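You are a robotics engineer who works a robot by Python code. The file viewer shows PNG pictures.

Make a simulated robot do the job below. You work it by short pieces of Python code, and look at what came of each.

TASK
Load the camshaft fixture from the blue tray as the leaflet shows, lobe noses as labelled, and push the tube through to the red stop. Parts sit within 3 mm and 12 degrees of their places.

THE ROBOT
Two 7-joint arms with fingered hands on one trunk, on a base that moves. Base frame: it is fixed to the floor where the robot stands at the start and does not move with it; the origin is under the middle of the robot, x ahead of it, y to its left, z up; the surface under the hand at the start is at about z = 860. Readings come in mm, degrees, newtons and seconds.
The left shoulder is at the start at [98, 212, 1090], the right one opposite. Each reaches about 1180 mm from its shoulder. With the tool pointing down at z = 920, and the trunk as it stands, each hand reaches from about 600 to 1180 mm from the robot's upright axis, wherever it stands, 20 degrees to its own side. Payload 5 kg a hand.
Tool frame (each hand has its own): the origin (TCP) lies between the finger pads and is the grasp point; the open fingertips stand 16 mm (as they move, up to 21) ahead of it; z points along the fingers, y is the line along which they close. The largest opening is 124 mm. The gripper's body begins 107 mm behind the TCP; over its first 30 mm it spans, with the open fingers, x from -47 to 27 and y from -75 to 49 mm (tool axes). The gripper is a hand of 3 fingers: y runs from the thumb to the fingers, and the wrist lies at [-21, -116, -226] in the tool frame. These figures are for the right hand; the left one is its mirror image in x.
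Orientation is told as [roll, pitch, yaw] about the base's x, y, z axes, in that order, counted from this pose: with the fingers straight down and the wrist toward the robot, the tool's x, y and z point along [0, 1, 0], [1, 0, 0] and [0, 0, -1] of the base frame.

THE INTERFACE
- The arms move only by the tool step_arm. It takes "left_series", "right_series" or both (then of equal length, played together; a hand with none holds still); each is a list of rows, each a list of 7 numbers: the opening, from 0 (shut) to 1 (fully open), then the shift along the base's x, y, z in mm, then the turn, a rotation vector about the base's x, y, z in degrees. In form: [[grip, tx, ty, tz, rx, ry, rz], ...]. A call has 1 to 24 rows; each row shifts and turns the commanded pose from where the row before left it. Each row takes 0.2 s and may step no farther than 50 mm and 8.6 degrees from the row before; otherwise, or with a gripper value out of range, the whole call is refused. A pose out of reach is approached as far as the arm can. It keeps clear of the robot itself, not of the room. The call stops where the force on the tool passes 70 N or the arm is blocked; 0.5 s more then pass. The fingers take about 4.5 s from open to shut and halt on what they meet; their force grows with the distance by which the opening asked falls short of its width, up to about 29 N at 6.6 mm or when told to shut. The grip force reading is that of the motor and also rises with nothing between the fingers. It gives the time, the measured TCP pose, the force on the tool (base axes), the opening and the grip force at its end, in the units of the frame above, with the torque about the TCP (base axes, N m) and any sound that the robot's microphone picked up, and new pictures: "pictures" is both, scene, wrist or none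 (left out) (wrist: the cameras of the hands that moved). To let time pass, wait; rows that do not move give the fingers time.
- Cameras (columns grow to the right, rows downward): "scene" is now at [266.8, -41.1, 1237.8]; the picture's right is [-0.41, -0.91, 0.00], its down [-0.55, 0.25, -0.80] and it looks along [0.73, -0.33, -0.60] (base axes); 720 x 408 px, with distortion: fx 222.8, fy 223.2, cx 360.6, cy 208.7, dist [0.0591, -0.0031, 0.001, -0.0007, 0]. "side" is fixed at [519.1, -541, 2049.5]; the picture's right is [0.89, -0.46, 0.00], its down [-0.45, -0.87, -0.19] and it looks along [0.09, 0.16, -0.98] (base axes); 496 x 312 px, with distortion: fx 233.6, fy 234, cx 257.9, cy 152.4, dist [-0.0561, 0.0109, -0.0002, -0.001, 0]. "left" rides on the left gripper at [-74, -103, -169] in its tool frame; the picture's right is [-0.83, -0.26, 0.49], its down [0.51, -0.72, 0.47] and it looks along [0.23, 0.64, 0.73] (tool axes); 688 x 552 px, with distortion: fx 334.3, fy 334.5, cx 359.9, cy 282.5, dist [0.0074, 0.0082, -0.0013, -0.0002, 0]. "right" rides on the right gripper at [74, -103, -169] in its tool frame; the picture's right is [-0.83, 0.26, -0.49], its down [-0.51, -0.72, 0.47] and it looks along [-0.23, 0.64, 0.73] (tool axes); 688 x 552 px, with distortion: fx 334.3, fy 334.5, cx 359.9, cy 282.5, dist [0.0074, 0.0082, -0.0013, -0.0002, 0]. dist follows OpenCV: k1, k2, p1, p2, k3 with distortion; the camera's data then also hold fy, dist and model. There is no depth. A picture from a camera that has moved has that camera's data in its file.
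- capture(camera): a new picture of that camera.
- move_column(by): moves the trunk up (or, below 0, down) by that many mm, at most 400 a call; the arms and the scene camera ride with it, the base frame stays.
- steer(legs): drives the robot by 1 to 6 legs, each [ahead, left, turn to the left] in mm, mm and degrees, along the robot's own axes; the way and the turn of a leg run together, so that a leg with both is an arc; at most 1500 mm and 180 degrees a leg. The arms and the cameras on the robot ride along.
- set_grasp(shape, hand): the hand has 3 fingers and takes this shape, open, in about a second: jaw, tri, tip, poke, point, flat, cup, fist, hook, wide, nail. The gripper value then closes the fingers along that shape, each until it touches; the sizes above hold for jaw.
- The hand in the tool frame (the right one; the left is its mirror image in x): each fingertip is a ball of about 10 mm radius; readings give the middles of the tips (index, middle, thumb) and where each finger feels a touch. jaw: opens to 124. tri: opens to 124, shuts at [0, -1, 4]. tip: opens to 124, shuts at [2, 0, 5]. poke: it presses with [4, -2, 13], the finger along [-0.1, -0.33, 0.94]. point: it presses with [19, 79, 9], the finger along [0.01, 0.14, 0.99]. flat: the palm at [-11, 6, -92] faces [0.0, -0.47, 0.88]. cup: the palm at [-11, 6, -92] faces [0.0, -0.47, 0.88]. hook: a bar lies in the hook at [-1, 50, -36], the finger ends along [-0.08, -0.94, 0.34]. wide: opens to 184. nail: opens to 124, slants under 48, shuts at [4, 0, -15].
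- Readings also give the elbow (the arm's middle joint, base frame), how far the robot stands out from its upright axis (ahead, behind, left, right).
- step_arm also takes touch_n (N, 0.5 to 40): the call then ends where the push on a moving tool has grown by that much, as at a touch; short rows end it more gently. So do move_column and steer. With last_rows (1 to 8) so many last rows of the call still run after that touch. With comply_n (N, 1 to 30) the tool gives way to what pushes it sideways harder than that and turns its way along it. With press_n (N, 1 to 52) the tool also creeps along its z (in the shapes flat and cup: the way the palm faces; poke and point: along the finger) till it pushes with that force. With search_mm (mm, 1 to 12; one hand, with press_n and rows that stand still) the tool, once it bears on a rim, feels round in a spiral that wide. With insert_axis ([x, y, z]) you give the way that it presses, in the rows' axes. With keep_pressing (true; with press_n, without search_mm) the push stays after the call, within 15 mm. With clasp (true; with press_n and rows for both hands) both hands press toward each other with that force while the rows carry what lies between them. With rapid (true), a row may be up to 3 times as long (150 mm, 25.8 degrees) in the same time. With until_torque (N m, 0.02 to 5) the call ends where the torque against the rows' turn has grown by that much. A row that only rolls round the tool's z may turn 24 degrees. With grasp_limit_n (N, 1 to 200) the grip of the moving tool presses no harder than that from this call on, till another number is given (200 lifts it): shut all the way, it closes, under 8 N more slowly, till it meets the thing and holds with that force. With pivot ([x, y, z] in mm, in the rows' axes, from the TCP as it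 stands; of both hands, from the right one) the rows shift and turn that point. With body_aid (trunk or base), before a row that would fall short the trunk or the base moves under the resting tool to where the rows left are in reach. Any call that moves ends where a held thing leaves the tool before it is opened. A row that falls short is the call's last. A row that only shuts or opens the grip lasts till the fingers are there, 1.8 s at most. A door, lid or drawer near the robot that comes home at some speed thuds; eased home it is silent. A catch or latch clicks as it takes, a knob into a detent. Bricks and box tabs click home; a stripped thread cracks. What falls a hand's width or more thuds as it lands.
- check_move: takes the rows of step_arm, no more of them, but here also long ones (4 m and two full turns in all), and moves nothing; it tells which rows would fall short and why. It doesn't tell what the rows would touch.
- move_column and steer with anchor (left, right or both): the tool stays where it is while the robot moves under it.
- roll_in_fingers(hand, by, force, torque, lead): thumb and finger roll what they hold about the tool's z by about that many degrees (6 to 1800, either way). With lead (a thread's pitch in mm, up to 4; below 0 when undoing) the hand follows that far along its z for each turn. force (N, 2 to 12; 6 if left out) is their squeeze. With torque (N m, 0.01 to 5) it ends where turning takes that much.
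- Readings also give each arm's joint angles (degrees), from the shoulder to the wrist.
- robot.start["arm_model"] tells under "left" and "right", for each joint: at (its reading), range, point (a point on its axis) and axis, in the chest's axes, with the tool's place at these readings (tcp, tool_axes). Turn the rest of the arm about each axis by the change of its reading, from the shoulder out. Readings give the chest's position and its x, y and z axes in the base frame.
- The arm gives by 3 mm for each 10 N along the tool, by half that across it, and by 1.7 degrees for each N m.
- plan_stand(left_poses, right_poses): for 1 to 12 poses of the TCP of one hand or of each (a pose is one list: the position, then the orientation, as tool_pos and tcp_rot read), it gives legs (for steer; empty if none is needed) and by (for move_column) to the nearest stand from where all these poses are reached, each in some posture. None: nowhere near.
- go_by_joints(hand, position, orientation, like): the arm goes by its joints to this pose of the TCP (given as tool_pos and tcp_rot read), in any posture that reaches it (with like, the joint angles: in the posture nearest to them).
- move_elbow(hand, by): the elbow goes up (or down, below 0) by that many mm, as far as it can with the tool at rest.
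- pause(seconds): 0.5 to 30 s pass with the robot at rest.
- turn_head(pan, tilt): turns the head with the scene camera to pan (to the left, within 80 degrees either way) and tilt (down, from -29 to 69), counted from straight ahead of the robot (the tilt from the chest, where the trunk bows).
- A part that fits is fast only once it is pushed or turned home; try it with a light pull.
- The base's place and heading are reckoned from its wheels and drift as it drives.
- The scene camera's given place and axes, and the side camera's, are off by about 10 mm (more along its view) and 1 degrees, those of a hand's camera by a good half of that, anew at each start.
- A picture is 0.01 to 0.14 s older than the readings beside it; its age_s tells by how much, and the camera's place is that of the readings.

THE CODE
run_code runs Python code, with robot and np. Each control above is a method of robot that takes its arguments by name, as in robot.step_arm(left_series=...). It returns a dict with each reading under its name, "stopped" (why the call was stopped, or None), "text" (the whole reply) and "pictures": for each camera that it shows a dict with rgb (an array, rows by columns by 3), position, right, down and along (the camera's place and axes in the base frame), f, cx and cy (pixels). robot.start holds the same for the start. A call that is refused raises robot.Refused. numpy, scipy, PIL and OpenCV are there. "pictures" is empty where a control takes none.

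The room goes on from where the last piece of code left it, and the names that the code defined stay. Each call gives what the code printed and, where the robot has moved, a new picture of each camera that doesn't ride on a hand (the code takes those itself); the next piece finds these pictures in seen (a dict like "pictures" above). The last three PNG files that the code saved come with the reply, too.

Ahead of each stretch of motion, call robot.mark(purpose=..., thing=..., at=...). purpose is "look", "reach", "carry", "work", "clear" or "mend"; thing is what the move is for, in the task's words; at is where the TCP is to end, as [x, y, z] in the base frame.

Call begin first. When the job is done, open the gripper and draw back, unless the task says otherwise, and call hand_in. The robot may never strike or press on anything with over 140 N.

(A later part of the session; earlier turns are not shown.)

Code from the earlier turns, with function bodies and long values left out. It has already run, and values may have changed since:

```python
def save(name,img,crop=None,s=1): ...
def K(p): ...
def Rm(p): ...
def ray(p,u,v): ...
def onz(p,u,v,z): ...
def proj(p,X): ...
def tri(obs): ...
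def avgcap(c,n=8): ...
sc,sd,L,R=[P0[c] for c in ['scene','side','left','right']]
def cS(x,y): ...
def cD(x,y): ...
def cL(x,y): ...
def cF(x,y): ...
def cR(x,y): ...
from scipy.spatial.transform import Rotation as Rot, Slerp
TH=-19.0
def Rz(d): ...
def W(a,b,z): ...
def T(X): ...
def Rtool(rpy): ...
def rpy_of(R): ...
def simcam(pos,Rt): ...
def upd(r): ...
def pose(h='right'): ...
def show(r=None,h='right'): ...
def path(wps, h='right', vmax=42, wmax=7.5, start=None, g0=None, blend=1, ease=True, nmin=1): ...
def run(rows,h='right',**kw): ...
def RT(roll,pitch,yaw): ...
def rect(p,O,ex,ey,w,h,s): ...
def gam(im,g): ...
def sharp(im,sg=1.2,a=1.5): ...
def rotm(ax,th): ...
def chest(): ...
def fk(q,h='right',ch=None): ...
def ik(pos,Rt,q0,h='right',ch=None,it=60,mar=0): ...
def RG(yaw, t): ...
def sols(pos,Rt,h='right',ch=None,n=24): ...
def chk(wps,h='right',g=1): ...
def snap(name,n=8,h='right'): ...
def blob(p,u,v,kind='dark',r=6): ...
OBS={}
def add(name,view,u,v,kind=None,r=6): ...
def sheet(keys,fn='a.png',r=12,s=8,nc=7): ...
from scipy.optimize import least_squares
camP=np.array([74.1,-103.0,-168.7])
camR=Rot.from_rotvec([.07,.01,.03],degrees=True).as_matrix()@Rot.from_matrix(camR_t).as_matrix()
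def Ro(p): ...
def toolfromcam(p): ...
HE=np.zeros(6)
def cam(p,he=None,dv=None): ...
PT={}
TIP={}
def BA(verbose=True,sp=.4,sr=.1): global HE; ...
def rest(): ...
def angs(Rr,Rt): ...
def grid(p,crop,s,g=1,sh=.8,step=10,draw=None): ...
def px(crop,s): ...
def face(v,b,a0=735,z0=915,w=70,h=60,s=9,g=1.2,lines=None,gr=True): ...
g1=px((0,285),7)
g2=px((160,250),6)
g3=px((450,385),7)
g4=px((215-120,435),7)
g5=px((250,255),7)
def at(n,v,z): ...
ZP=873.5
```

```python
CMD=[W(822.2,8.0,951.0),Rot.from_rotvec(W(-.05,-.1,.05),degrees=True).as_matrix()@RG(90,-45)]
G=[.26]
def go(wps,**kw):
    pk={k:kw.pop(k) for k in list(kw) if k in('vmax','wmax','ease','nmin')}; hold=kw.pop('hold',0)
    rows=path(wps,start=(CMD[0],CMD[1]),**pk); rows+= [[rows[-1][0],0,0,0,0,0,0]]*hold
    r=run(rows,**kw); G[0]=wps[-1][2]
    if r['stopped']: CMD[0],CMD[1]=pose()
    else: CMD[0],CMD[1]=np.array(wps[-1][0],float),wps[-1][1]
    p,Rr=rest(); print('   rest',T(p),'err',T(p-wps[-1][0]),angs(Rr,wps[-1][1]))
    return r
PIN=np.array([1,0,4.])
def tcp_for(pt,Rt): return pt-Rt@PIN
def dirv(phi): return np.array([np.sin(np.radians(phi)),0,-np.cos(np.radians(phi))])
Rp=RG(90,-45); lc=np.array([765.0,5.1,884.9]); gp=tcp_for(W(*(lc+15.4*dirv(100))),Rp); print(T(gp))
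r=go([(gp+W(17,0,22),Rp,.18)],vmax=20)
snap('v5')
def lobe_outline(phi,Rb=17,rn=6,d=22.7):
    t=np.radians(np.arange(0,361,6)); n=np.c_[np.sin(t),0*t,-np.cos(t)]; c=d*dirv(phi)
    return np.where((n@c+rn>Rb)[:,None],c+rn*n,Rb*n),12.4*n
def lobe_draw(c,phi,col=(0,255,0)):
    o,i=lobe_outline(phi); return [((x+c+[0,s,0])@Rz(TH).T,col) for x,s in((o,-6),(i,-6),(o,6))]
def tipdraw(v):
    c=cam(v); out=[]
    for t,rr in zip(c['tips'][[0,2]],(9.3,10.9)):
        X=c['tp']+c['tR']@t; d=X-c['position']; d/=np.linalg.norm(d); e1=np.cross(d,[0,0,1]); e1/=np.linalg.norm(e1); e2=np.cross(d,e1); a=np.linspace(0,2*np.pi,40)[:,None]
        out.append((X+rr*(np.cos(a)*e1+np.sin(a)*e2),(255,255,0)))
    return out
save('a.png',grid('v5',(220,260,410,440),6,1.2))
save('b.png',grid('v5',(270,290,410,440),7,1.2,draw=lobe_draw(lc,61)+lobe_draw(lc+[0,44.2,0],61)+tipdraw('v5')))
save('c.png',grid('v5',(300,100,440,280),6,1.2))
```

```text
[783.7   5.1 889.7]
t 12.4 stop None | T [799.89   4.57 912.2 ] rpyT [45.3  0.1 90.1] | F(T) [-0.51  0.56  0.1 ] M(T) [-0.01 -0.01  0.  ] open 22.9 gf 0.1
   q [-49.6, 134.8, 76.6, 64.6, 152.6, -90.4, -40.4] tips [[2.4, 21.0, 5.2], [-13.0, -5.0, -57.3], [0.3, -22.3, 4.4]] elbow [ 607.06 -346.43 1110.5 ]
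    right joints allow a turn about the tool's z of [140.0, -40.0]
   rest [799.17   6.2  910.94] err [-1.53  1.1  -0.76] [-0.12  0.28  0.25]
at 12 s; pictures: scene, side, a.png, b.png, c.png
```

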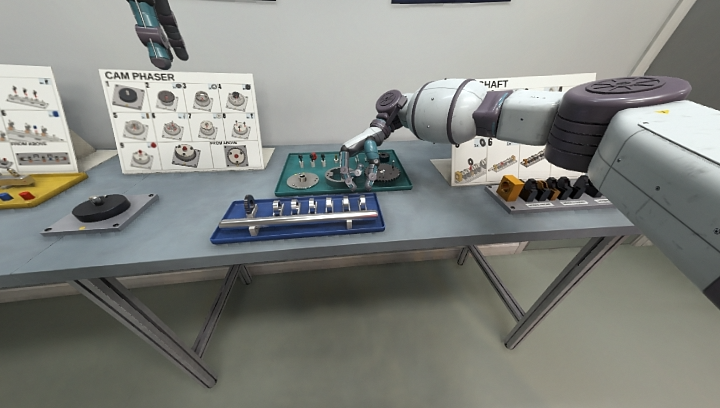

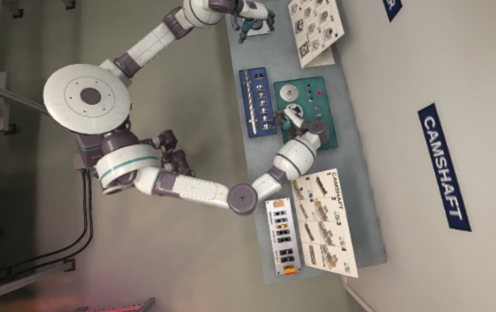

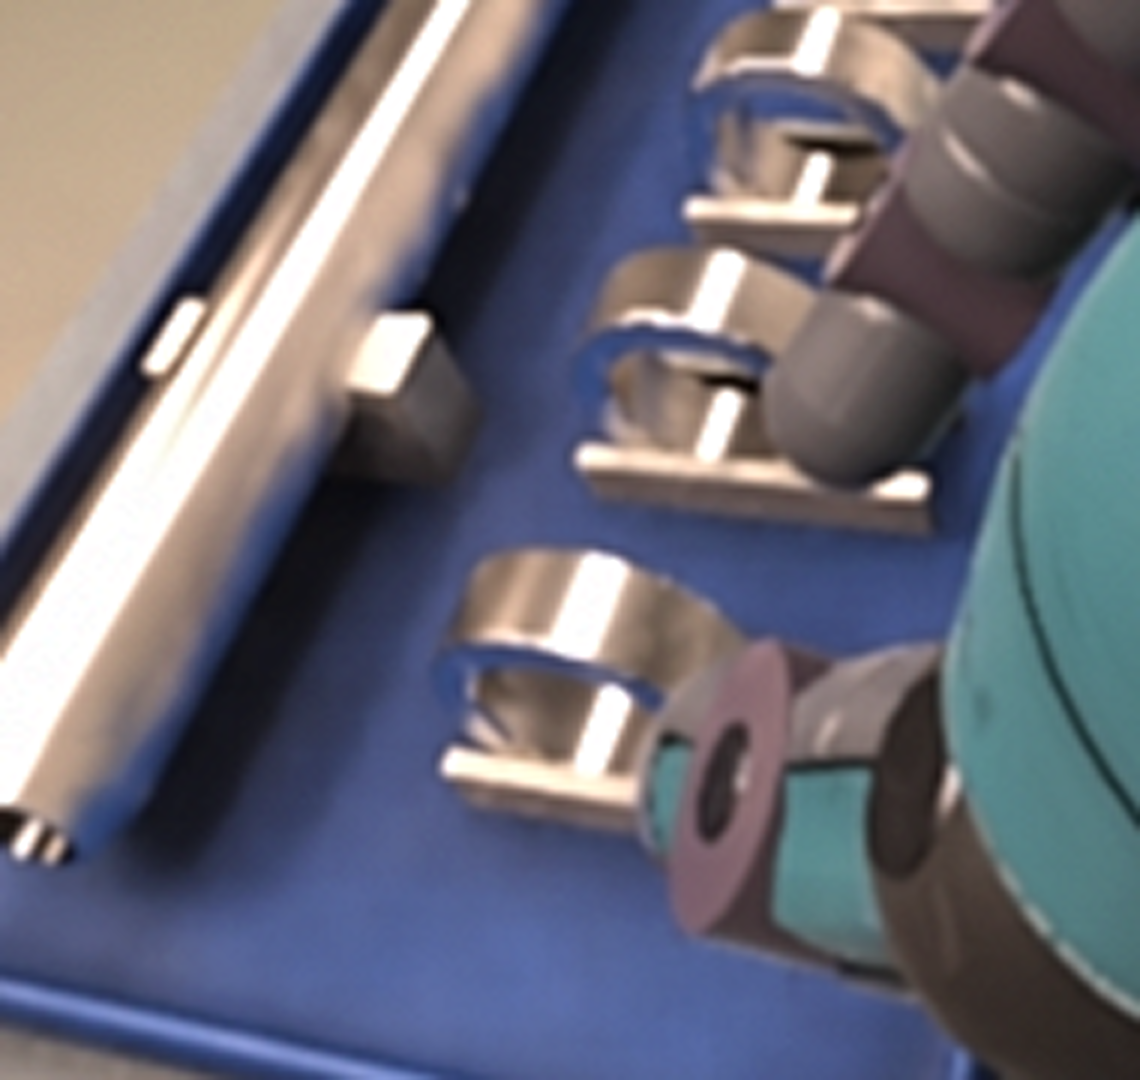

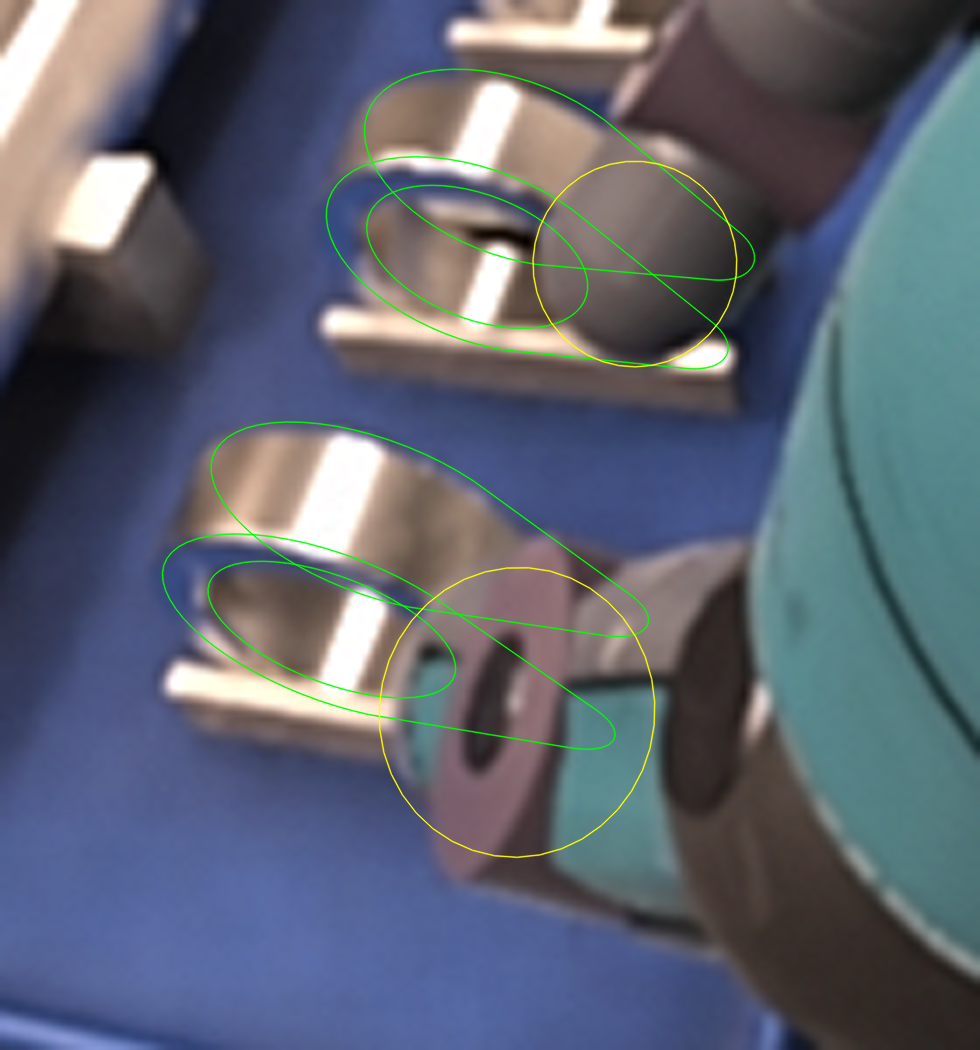

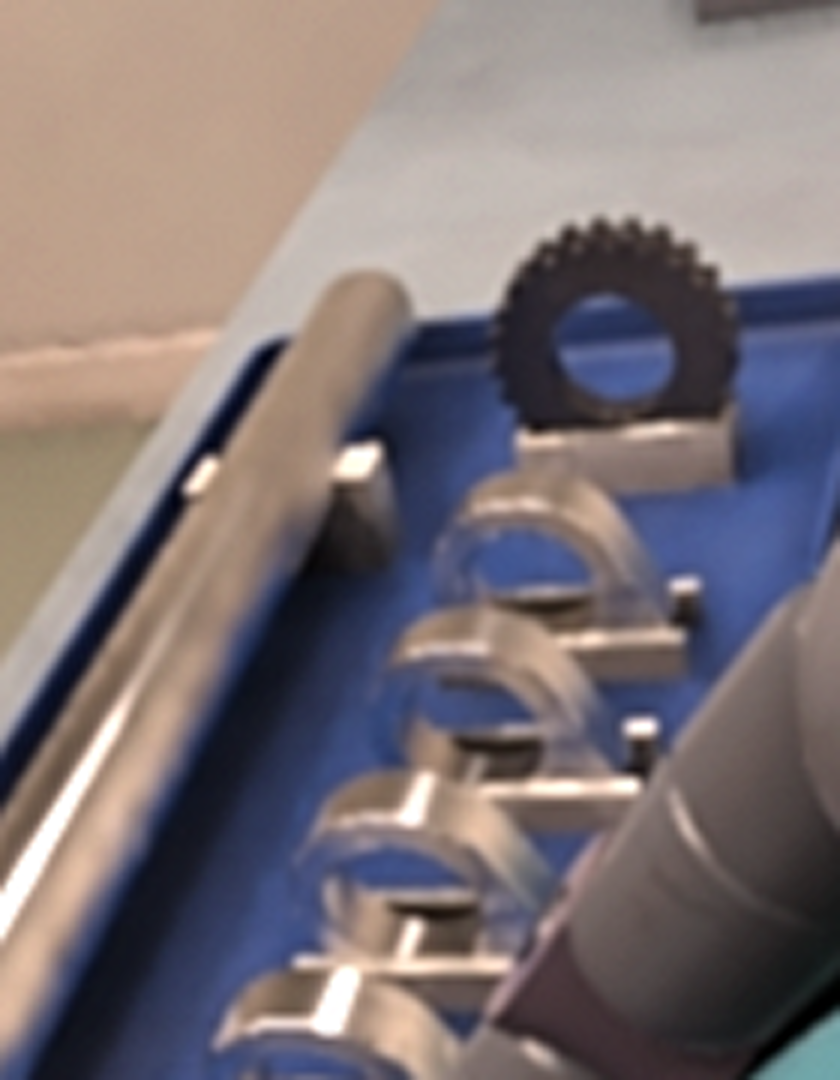

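```python
fa=px((220,260),6); fb=px((300,100),6)
for n,xy in dict(r6n=(455,763),r5n=(588,458),r5f=(917,486),r4n=(695,209),bRf=(388,352)).items(): add(n,'v5',*fa(*xy))
for n,xy in dict(l1f=(690,585),r1f=(676,636),l2f=(646,728),r3n=(302,963),bLf=(358,462),wf=(728,425),wn=(522,440)).items(): add(n,'v5',*fb(*xy))
TIP['v5']=fa(850,400)
BA(False,sp=.3,sr=.07)
for n in ['r6n','r5n','r5f','l5f','r4n','r3n','r2n','r1f','l1f','l2f','n1tFL','n1tNR','FL']: print(n,PT[n])
def lobe_outline(phi,Rb=16,rn=6,d=20.5):
    t=np.radians(np.arange(0,361,6)); n=np.c_[np.sin(t),0*t,-np.cos(t)]; c=d*dirv(phi)
    return np.where((n@c+rn>Rb)[:,None],c+rn*n,Rb*n),12.3*n
lc=np.array([764.5,5.1,884.5]); ls=[(x+lc)[:,[0,2]] for x in lobe_outline(61)]
save('a.png',np.vstack([np.hstack([face('v5',43.1,lines=ls),face('v5',-.9,lines=ls)]),np.hstack([face('v3',43.1,lines=ls),face('v5',131.3,lines=ls)])]))
```

```text
v0 [-0.06  0.04 -0.07  0.01  0.02  0.04] rms 0.22 ['lf']
v1 [-0.03  0.02 -0.13  0.    0.01 -0.02] rms 0.18 []
v2 [ 0.07 -0.18  0.34 -0.03 -0.02 -0.  ] rms 0.26 ['lf', 'n1tNL', 'pNR']
v3 [-0.03  0.08 -0.03  0.01  0.02  0.01] rms 0.18 []
  tip [ 0.24 -3.36]
v4 [-0.21  0.05 -0.13 -0.08  0.02  0.02] rms 0.22 []
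  tip [-0.15  1.3 ]
v5 [ 0.33 -0.03  0.13  0.08 -0.03 -0.05] rms 0.19 []
  tip [-0.65  0.35]
HE [-7.35  5.33  6.5   0.48  0.57  0.65] [1.08 0.87 0.88 0.16 0.14 0.18]
r6n [745.47  -3.4  874.12]
r5n [745.56  40.36 873.96]
r5f [790.65  40.89 873.7 ]
l5f [790.61  57.51 873.6 ]
r4n [745.74  84.68 873.86]
r3n [745.74 128.85 874.44]
r2n [745.66 173.62 874.48]
r1f [790.59 218.73 873.64]
l1f [790.41 234.29 874.2 ]
l2f [790.4  189.02 874.62]
n1tFL [ 791.15 -432.76  907.43]
n1tNR [ 729.18 -445.46  907.2 ]
FL [ 812.15 -381.42  872.84]
at 12 s; pictures: a.png
```

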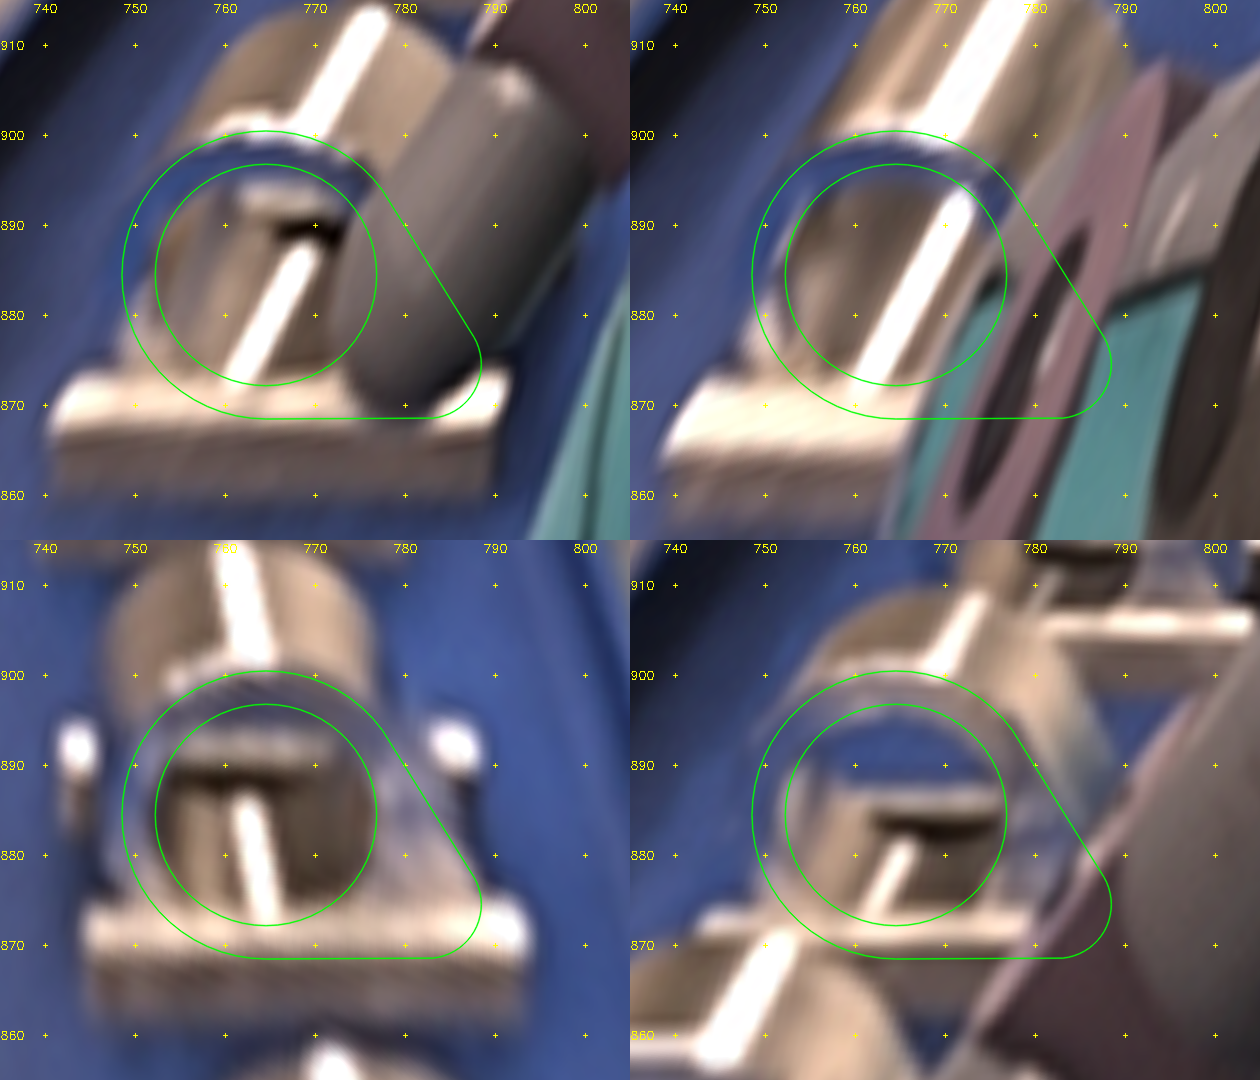

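```python
def lobe_outline(phi,Rb=16.5,rn=6,d=21.5):
    t=np.radians(np.arange(0,361,6)); n=np.c_[np.sin(t),0*t,-np.cos(t)]; c=d*dirv(phi)
    return np.where((n@c+rn>Rb)[:,None],c+rn*n,Rb*n),12.3*n
PIN=np.array([1.2,0,4.7])
lc=np.array([764.0,5.0,883.3]); gp=tcp_for(W(*(lc+15.2*dirv(97))),Rp); print(T(gp))
CMD[0]=CMD[0]+W(-.8,.3,-.1)
r=go([(gp,Rp,.18)],vmax=10,hold=2)
snap('v6')
save('a.png',grid('v6',(270,280,410,430),7,1.2,draw=lobe_draw(lc,61)+tipdraw('v6')))
s=avgcap('scene',8); save('b.png',s['rgb'],(330,150,410,230),10)
```

```text
[783.26   5.   887.63]
t 13.6 stop None | T [782.04   6.35 887.5 ] rpyT [45.3  0.1 90. ] | F(T) [0.06 0.76 0.1 ] M(T) [-0.    0.03  0.02] open 23.4 gf 0.0
   q [-50.7, 133.1, 76.0, 68.6, 152.1, -87.4, -40.8] tips [[2.4, 21.0, 5.2], [-13.0, -5.0, -57.3], [0.3, -23.3, 4.1]] elbow [ 599.36 -360.3  1102.1 ]
    left_mean force [-0.05, -0.04, 0.39]
    right_mean force [0.01, -0.1, -0.31]
    right joints allow a turn about the tool's z of [140.0, -40.0]
   rest [783.57   6.47 887.15] err [ 0.31  1.47 -0.48] [-0.08  0.16  0.13]
at 14 s; pictures: scene, side, a.png, b.png
```

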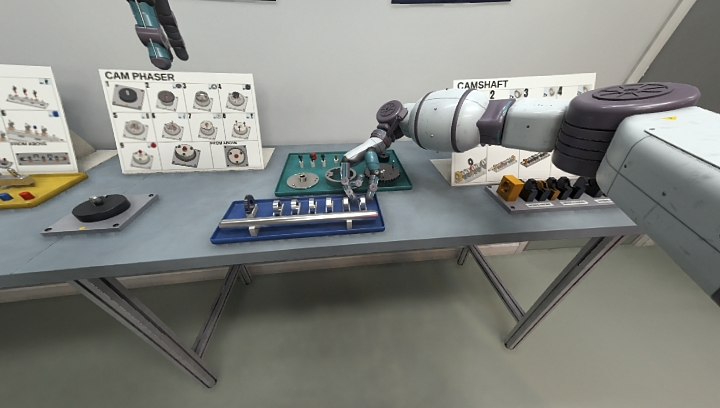

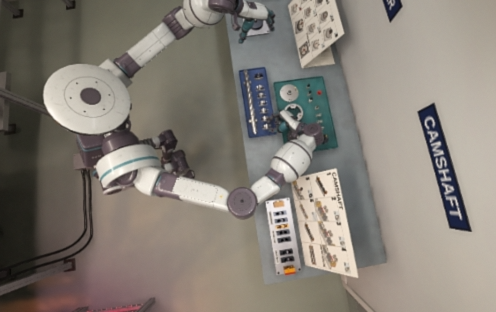

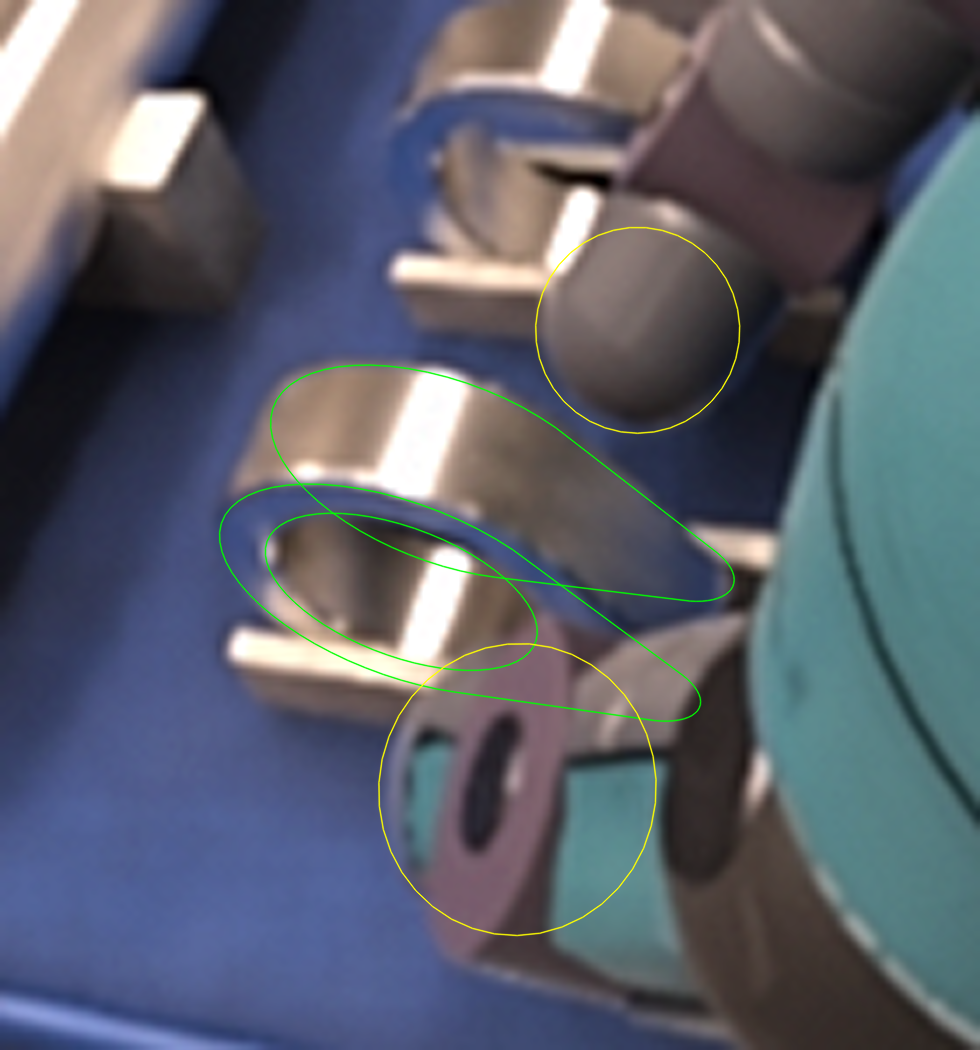

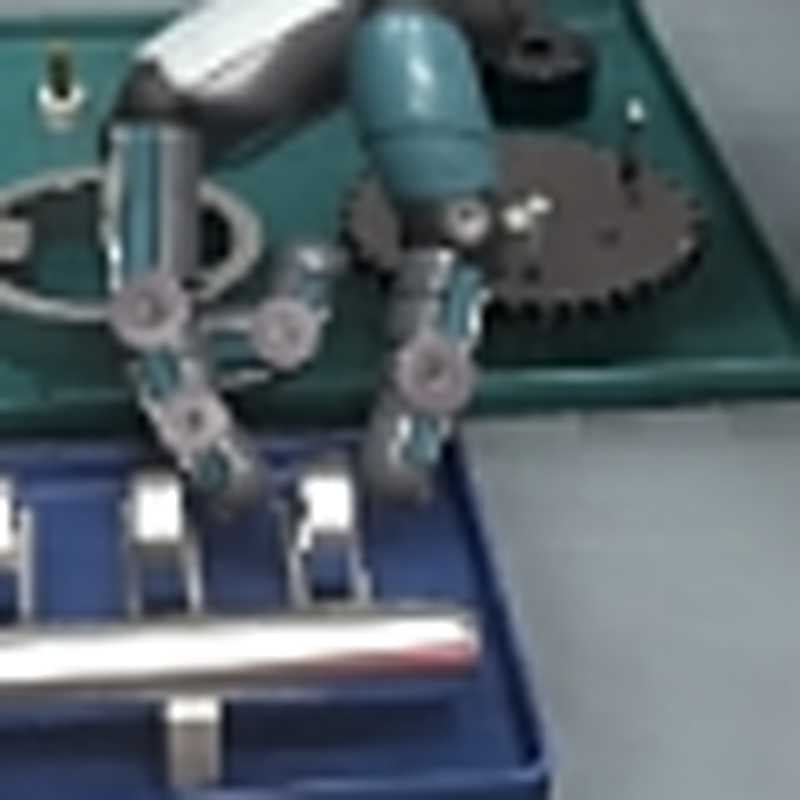

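```python
CMD[0]=CMD[0]+W(0,1.4,0)
d=gp-CMD[0]
r=run([[.15,*d,0,0,0],[0,0,0,0,0,0,0],[0,0,0,0,0,0,0],[0,0,0,0,0,0,0]],grasp_limit_n=20); CMD[0]=gp; G[0]=0
snap('v7'); print(T(rest()[0]))
save('a.png',grid('v7',(270,280,410,430),7,1.2,draw=lobe_draw(lc,61)+tipdraw('v7')))
s=avgcap('scene',8); save('b.png',s['rgb'],(330,150,410,230),10)
```

```text
t 15.7 stop None | T [783.36   3.42 887.1 ] rpyT [45.3  0.2 89.9] | F(T) [-0.06 -0.13  0.5 ] M(T) [-0.03 -0.   -0.1 ] open 8.9 gf 20.0
   q [-50.7, 132.9, 76.0, 68.7, 152.0, -87.3, -40.8] tips [[3.4, 13.0, 5.0], [-13.5, -3.6, -68.2], [-0.2, -12.5, 3.3]] elbow [ 601.01 -364.17 1107.4 ]
    left_mean force [-0.16, -0.16, -0.07]
    right_mean force [-0.17, 0.62, -0.25]
    right_touch [[4.1, 5.4, 5.9], None, [0.2, -6.0, 3.3]]
    right joints allow a turn about the tool's z of [140.0, -40.0]
[783.3    5.45 886.42]
at 16 s; pictures: scene, side, a.png, b.png
```

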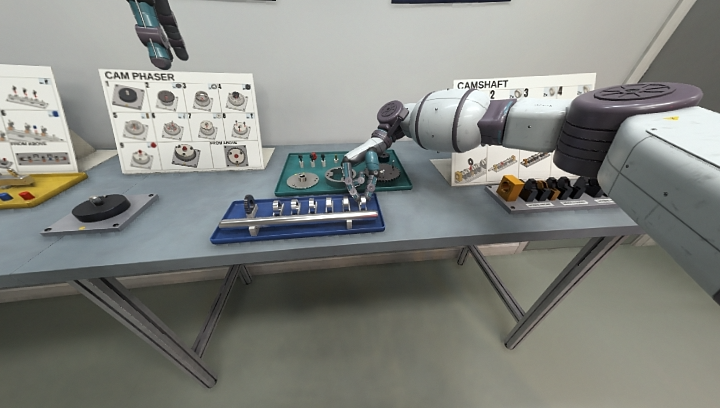

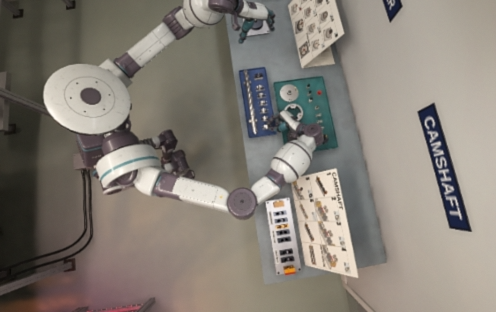

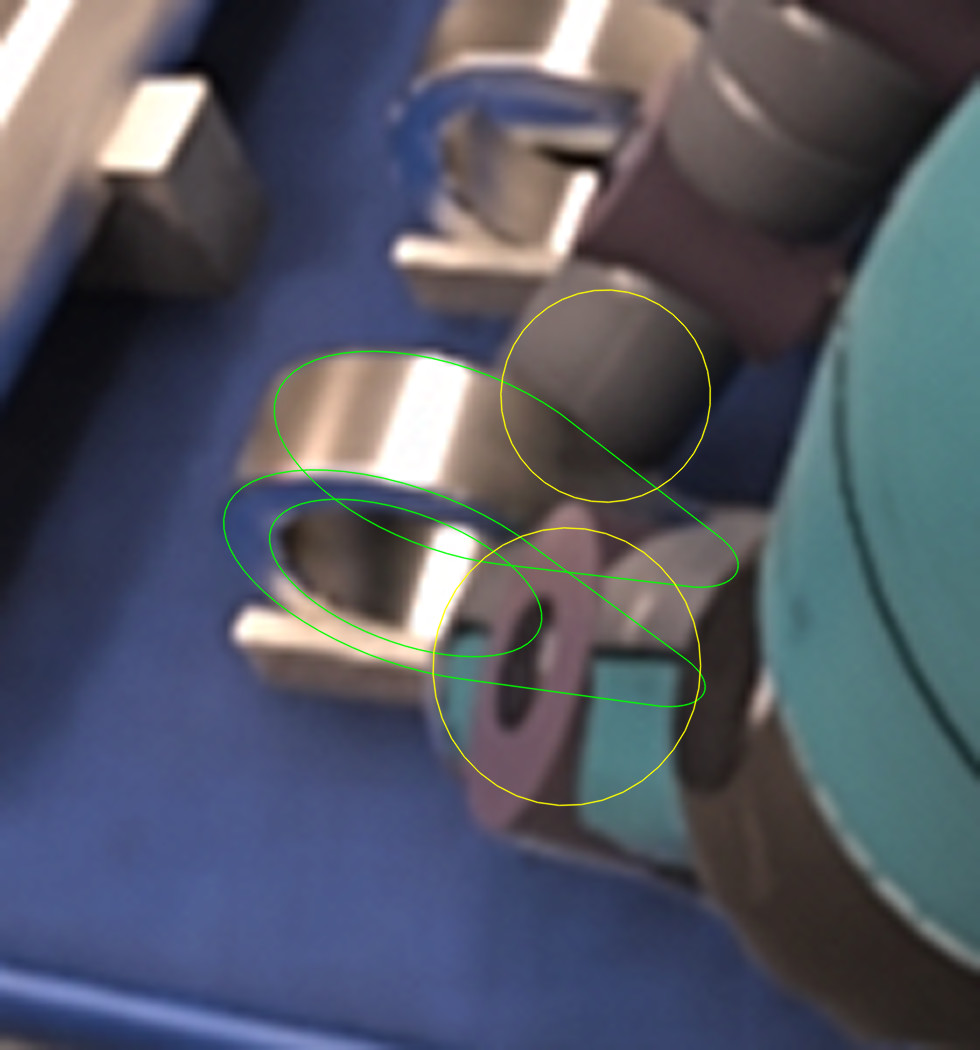

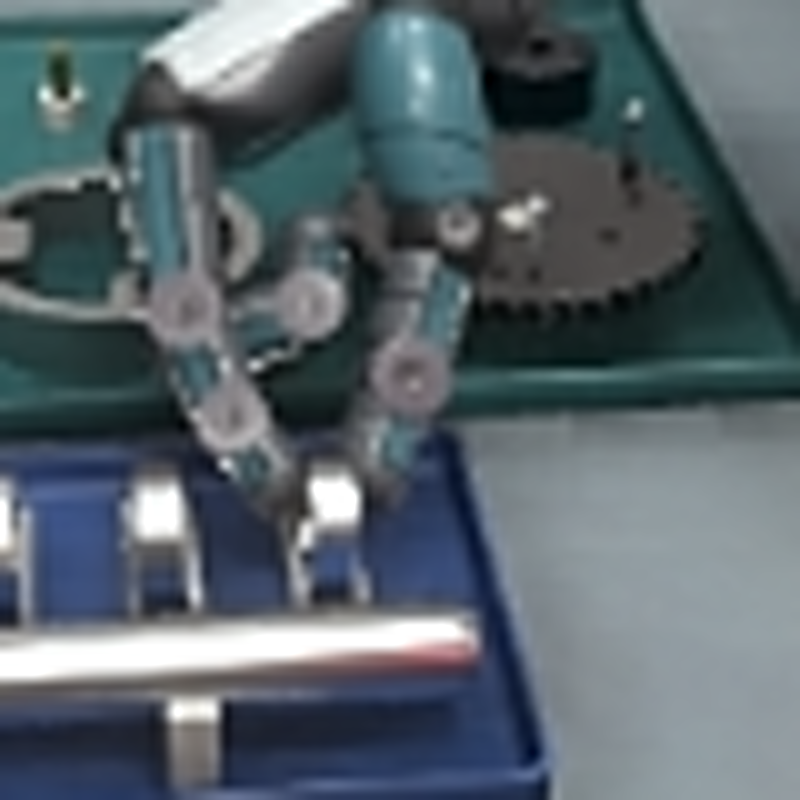

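```python
AX,AZ=760.4,903.5
NB={1:-439.2,2:-473.2,'w':-502.2,3:-531.2,4:-565.2,5:-623.2,6:-657.2}
p7,R7=rest()
LT=(R7.T@(W(*lc)-p7), R7.T@Rz(TH)@Rot.from_euler('y',-61,degrees=True).as_matrix())  # lobe in the tool: centre, axes (nose = -z)
def held_draw(v,LT,col=(0,255,0)):
    c=cam(v); o,i=lobe_outline(0); f=lambda x:(x@LT[1].T+LT[0])@c['tR'].T+c['tp']
    return [(f(x+[0,s,0]),col) for x,s in((o,-6),(i,-6),(o,6))]
robot.mark(purpose='carry',thing='first cam lobe to a NOSES FRONT nest',at=W(AX-5,NB[2],AZ+20).tolist())
r=go([(gp+W(0,0,12),Rp,0,8),(gp+W(0,0,55),Rp,0,22)])
snap('v8')
save('a.png',np.hstack([grid('v8',(280,300,400,420),6,1.2),grid('v8',(280,300,400,420),6,1.2,draw=held_draw('v8',LT))]))
s=avgcap('scene',8); save('b.png',s['rgb'],(330,130,410,210),10)
```

```text
t 17.2 stop None | T [783.95   4.47 942.8 ] rpyT [45.2  0.2 90. ] | F(T) [-0.13  0.06 -1.1 ] M(T) [-0.03 -0.02  0.  ] open 8.4 gf 20.0
   q [-46.7, 132.6, 76.5, 69.2, 153.0, -89.7, -37.5] tips [[3.4, 13.0, 5.0], [-12.5, -2.3, -70.7], [-1.1, -11.7, 3.0]] elbow [ 597.09 -365.1  1127.1 ]
    right_touch [[3.5, 7.3, 4.9], None, [0.7, -6.0, 2.5]]
    right joints allow a turn about the tool's z of [140.0, -40.0]
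   rest [783.02   3.36 941.07] err [-0.23 -1.64 -1.56] [-0.19  0.17  0.08]
at 17 s; pictures: scene, side, a.png, b.png
```

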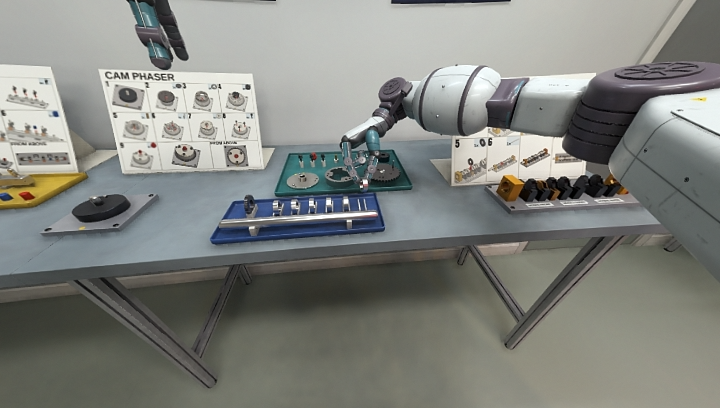

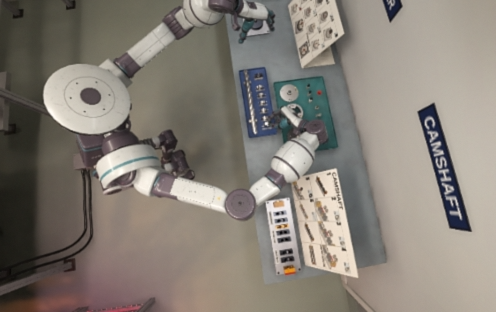

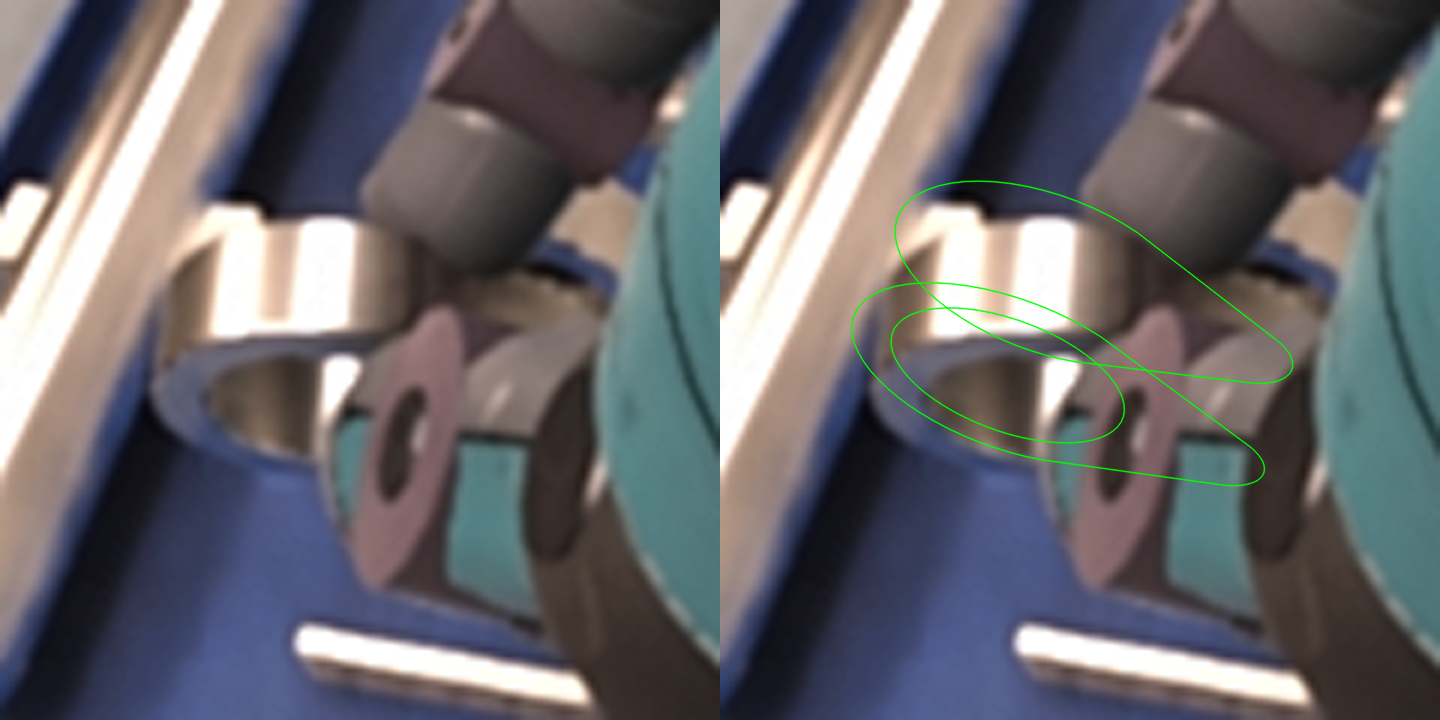

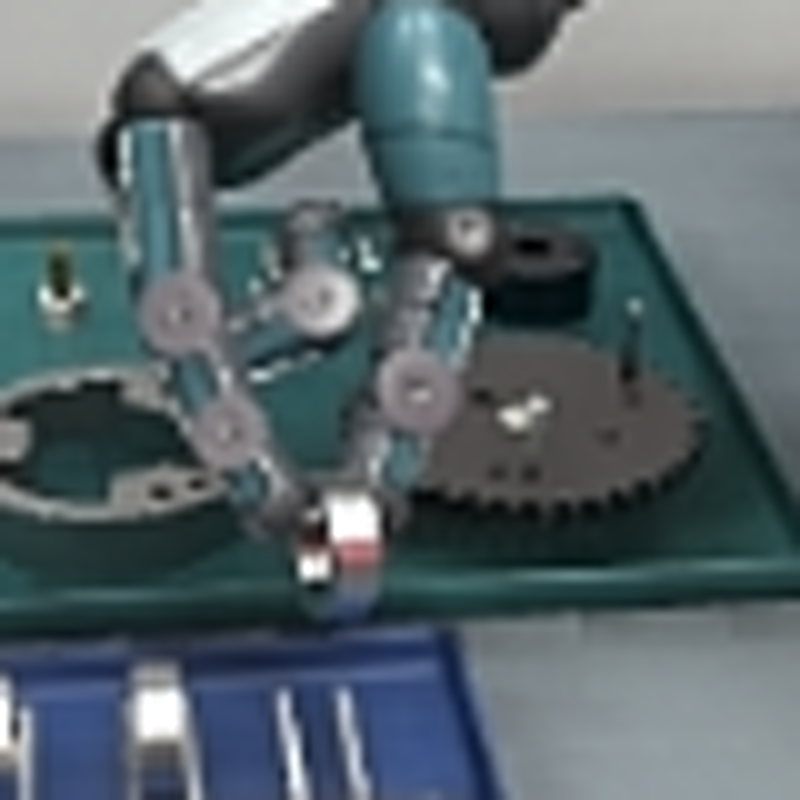

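```python
r=upd(robot.pause(seconds=1.0)); show(r)
snap('v9',16); print(T(rest()[0]))
save('a.png',np.hstack([grid('v8',(290,310,400,400),7,1.2),grid('v9',(290,310,400,400),7,1.2)]))
save('b.png',grid('v9',(295,315,395,395),13,1.0))
s9=avgcap('scene',16); save('c.png',sharp(s9['rgb'],1,.7),(345,165,385,200),22)
```

```text
t 18.2 stop None | T [783.34   2.89 942.5 ] rpyT [45.3  0.2 90. ] | F(T) [-0.38  0.19 -0.6 ] M(T) [ 0.02  0.02 -0.02] open 8.4 gf 20.0
   q [-46.8, 132.6, 76.4, 69.1, 153.1, -89.8, -37.6] tips [[3.4, 13.0, 5.0], [-12.5, -2.3, -70.7], [1.5, -12.7, 3.0]] elbow [ 597.09 -365.1  1127.1 ]
    left_mean force [-0.12, 0.16, 0.13]
    right_mean force [0.17, 0.15, -0.35]
    right_touch [[3.7, 7.4, 5.0], None, [1.5, -4.9, 2.8]]
[784.11   3.6  942.13]
at 18 s; pictures: scene, side, a.png, b.png, c.png
```

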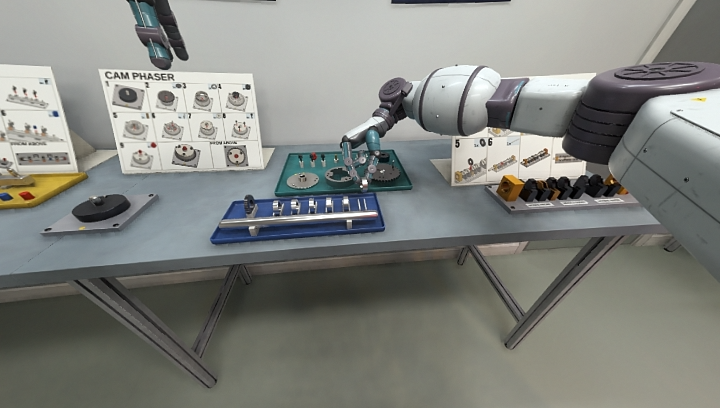

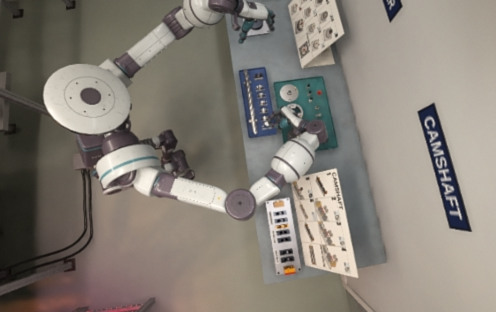

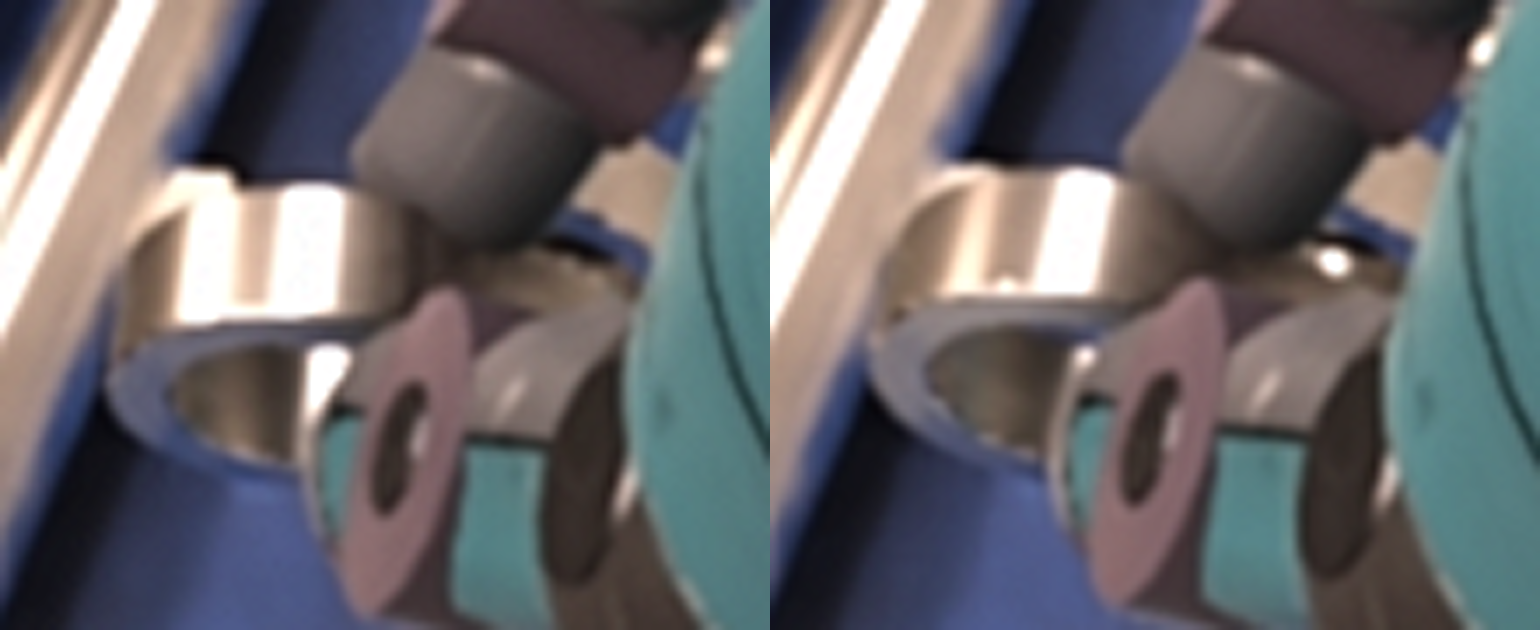

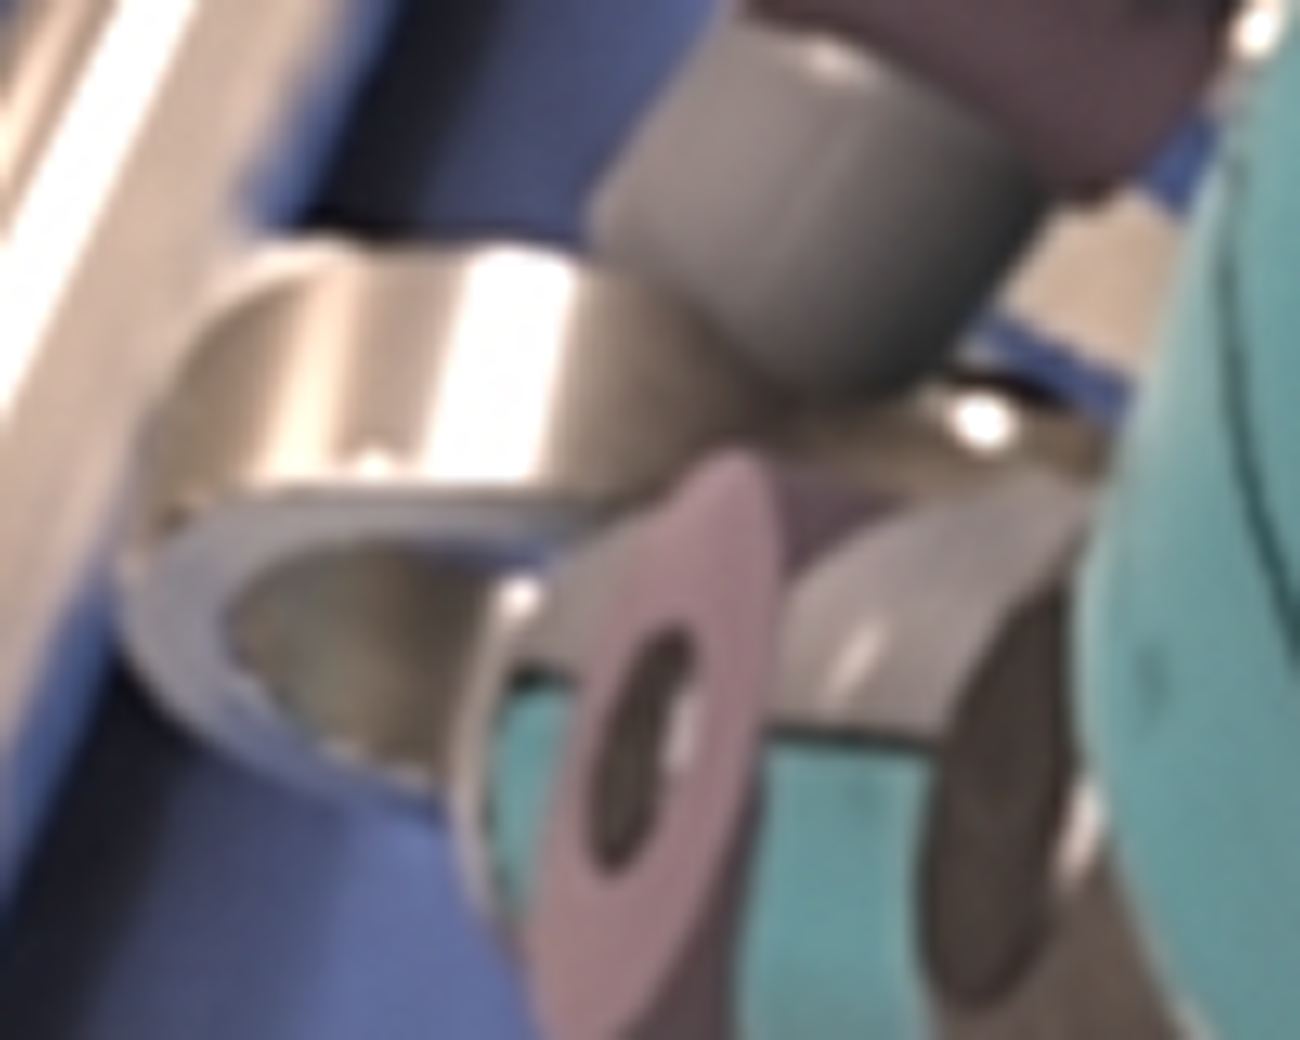

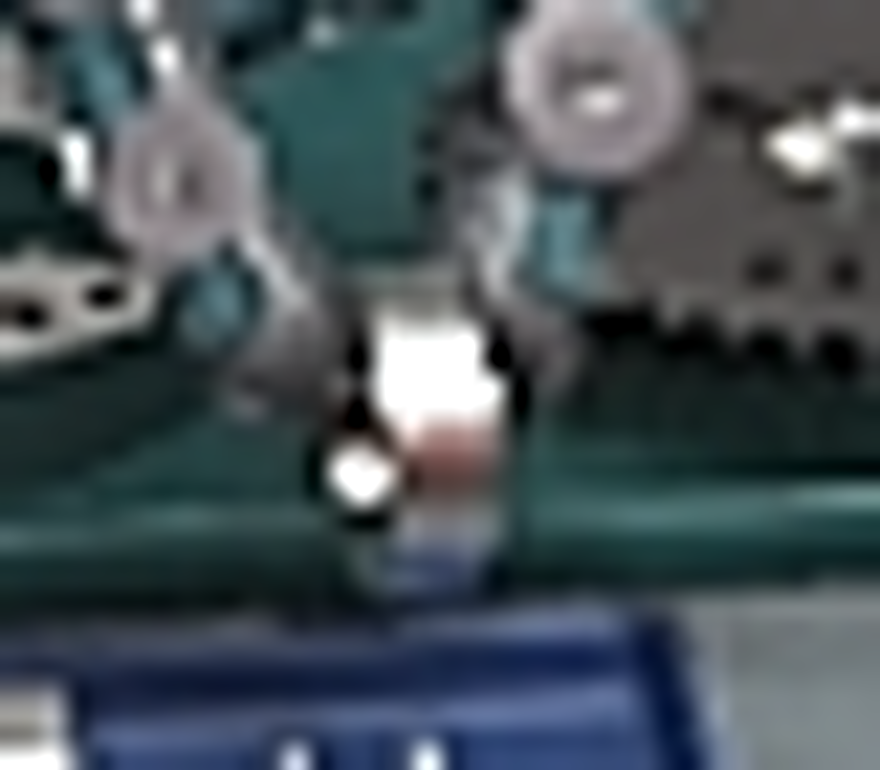

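```python
def toolcam():
    q=dict(R); M=camR@Rot.from_rotvec(HE[3:],degrees=True).as_matrix(); q['right'],q['down'],q['along']=M; q['position']=camP+HE[:3]; return q
def curve_dist(U,pts):
    A=U[:-1];D=U[1:]-A; out=[]
    for p in pts:
        t=np.clip(((p-A)*D).sum(1)/((D*D).sum(1)+1e-9),0,1); d=p-(A+t[:,None]*D); n=np.hypot(*d.T); i=n.argmin()
        out.append(n[i]*np.sign(D[i,0]*d[i,1]-D[i,1]*d[i,0]))
    return np.array(out)
def circ(c,Rl,r,s,n=73):
    t=np.linspace(0,2*np.pi,n); return np.c_[r*np.sin(t),0*t+s,-r*np.cos(t)]@Rl.T+c
def fit_held(near,bore,far,LT0,pin,Rb=16.5,rb=12.3,hw=6,sig=.7):
    tc=toolcam()
    def mk(x): return LT0[0]+x[:3],Rot.from_rotvec([x[3],0,x[4]],degrees=True).as_matrix()@LT0[1]
    def res(x):
        c,Rl=mk(x); r=[]
        for pts,rr,s in((near,Rb,-hw),(bore,rb,-hw),(far,Rb,hw)):
            if len(pts): r.append(curve_dist(proj(tc,circ(c,Rl,rr,s)),np.array(pts))/.5)
        r.append([((pin-c)@Rl[:,1])/sig]); return np.concatenate(r)
    s=least_squares(res,np.zeros(5),loss='soft_l1'); c,Rl=mk(s.x); pl=Rl.T@(pin-c)
    print('centre',c,'axis',Rl[:,1],'x',s.x,'sd',np.sqrt(np.diag(np.linalg.inv(s.jac.T@s.jac))),'rms',np.sqrt((s.fun**2).mean())*.5,'pinch r,phi',np.hypot(pl[0],pl[2]),np.degrees(np.arctan2(pl[0],-pl[2])),pl[1])
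    return c,Rl
f=px((295,315),13); F=lambda l:[f(*a) for a in l]
print(LT[0], (lambda pl:(np.hypot(pl[0],pl[2]),np.degrees(np.arctan2(pl[0],-pl[2]))))(LT[1].T@(np.array([2.1,0,4.4])-LT[0])))
L9=fit_held(F([(200,520),(260,497),(350,488),(450,490),(560,503),(122,600),(135,660),(190,730),(260,775),(350,805),(430,820)]),F([(225,630),(250,580),(320,548),(400,540),(480,552),(250,685),(320,740),(400,775)]),F([(150,430),(200,350),(280,290),(400,255),(520,252),(620,278)]),LT,np.array([2.6,1.0,3.9]))
save('a.png',grid('v9',(285,305,415,415),9,1.0,draw=held_draw('v9',L9)))
```

```text
[11.38 -0.44 15.9 ] (np.float64(14.776372471579883), np.float64(34.88214652185151))
centre [ 8.94 -1.17 16.75] axis [0.16 0.98 0.09] x [-2.43 -0.73  0.85  5.19 -9.21] sd [0.37 0.55 1.14 0.56 1.04] rms 0.6115278133641434 pinch r,phi 14.495031157212436 47.071136922788696 -0.02388501593882042
at 18 s; pictures: a.png
```

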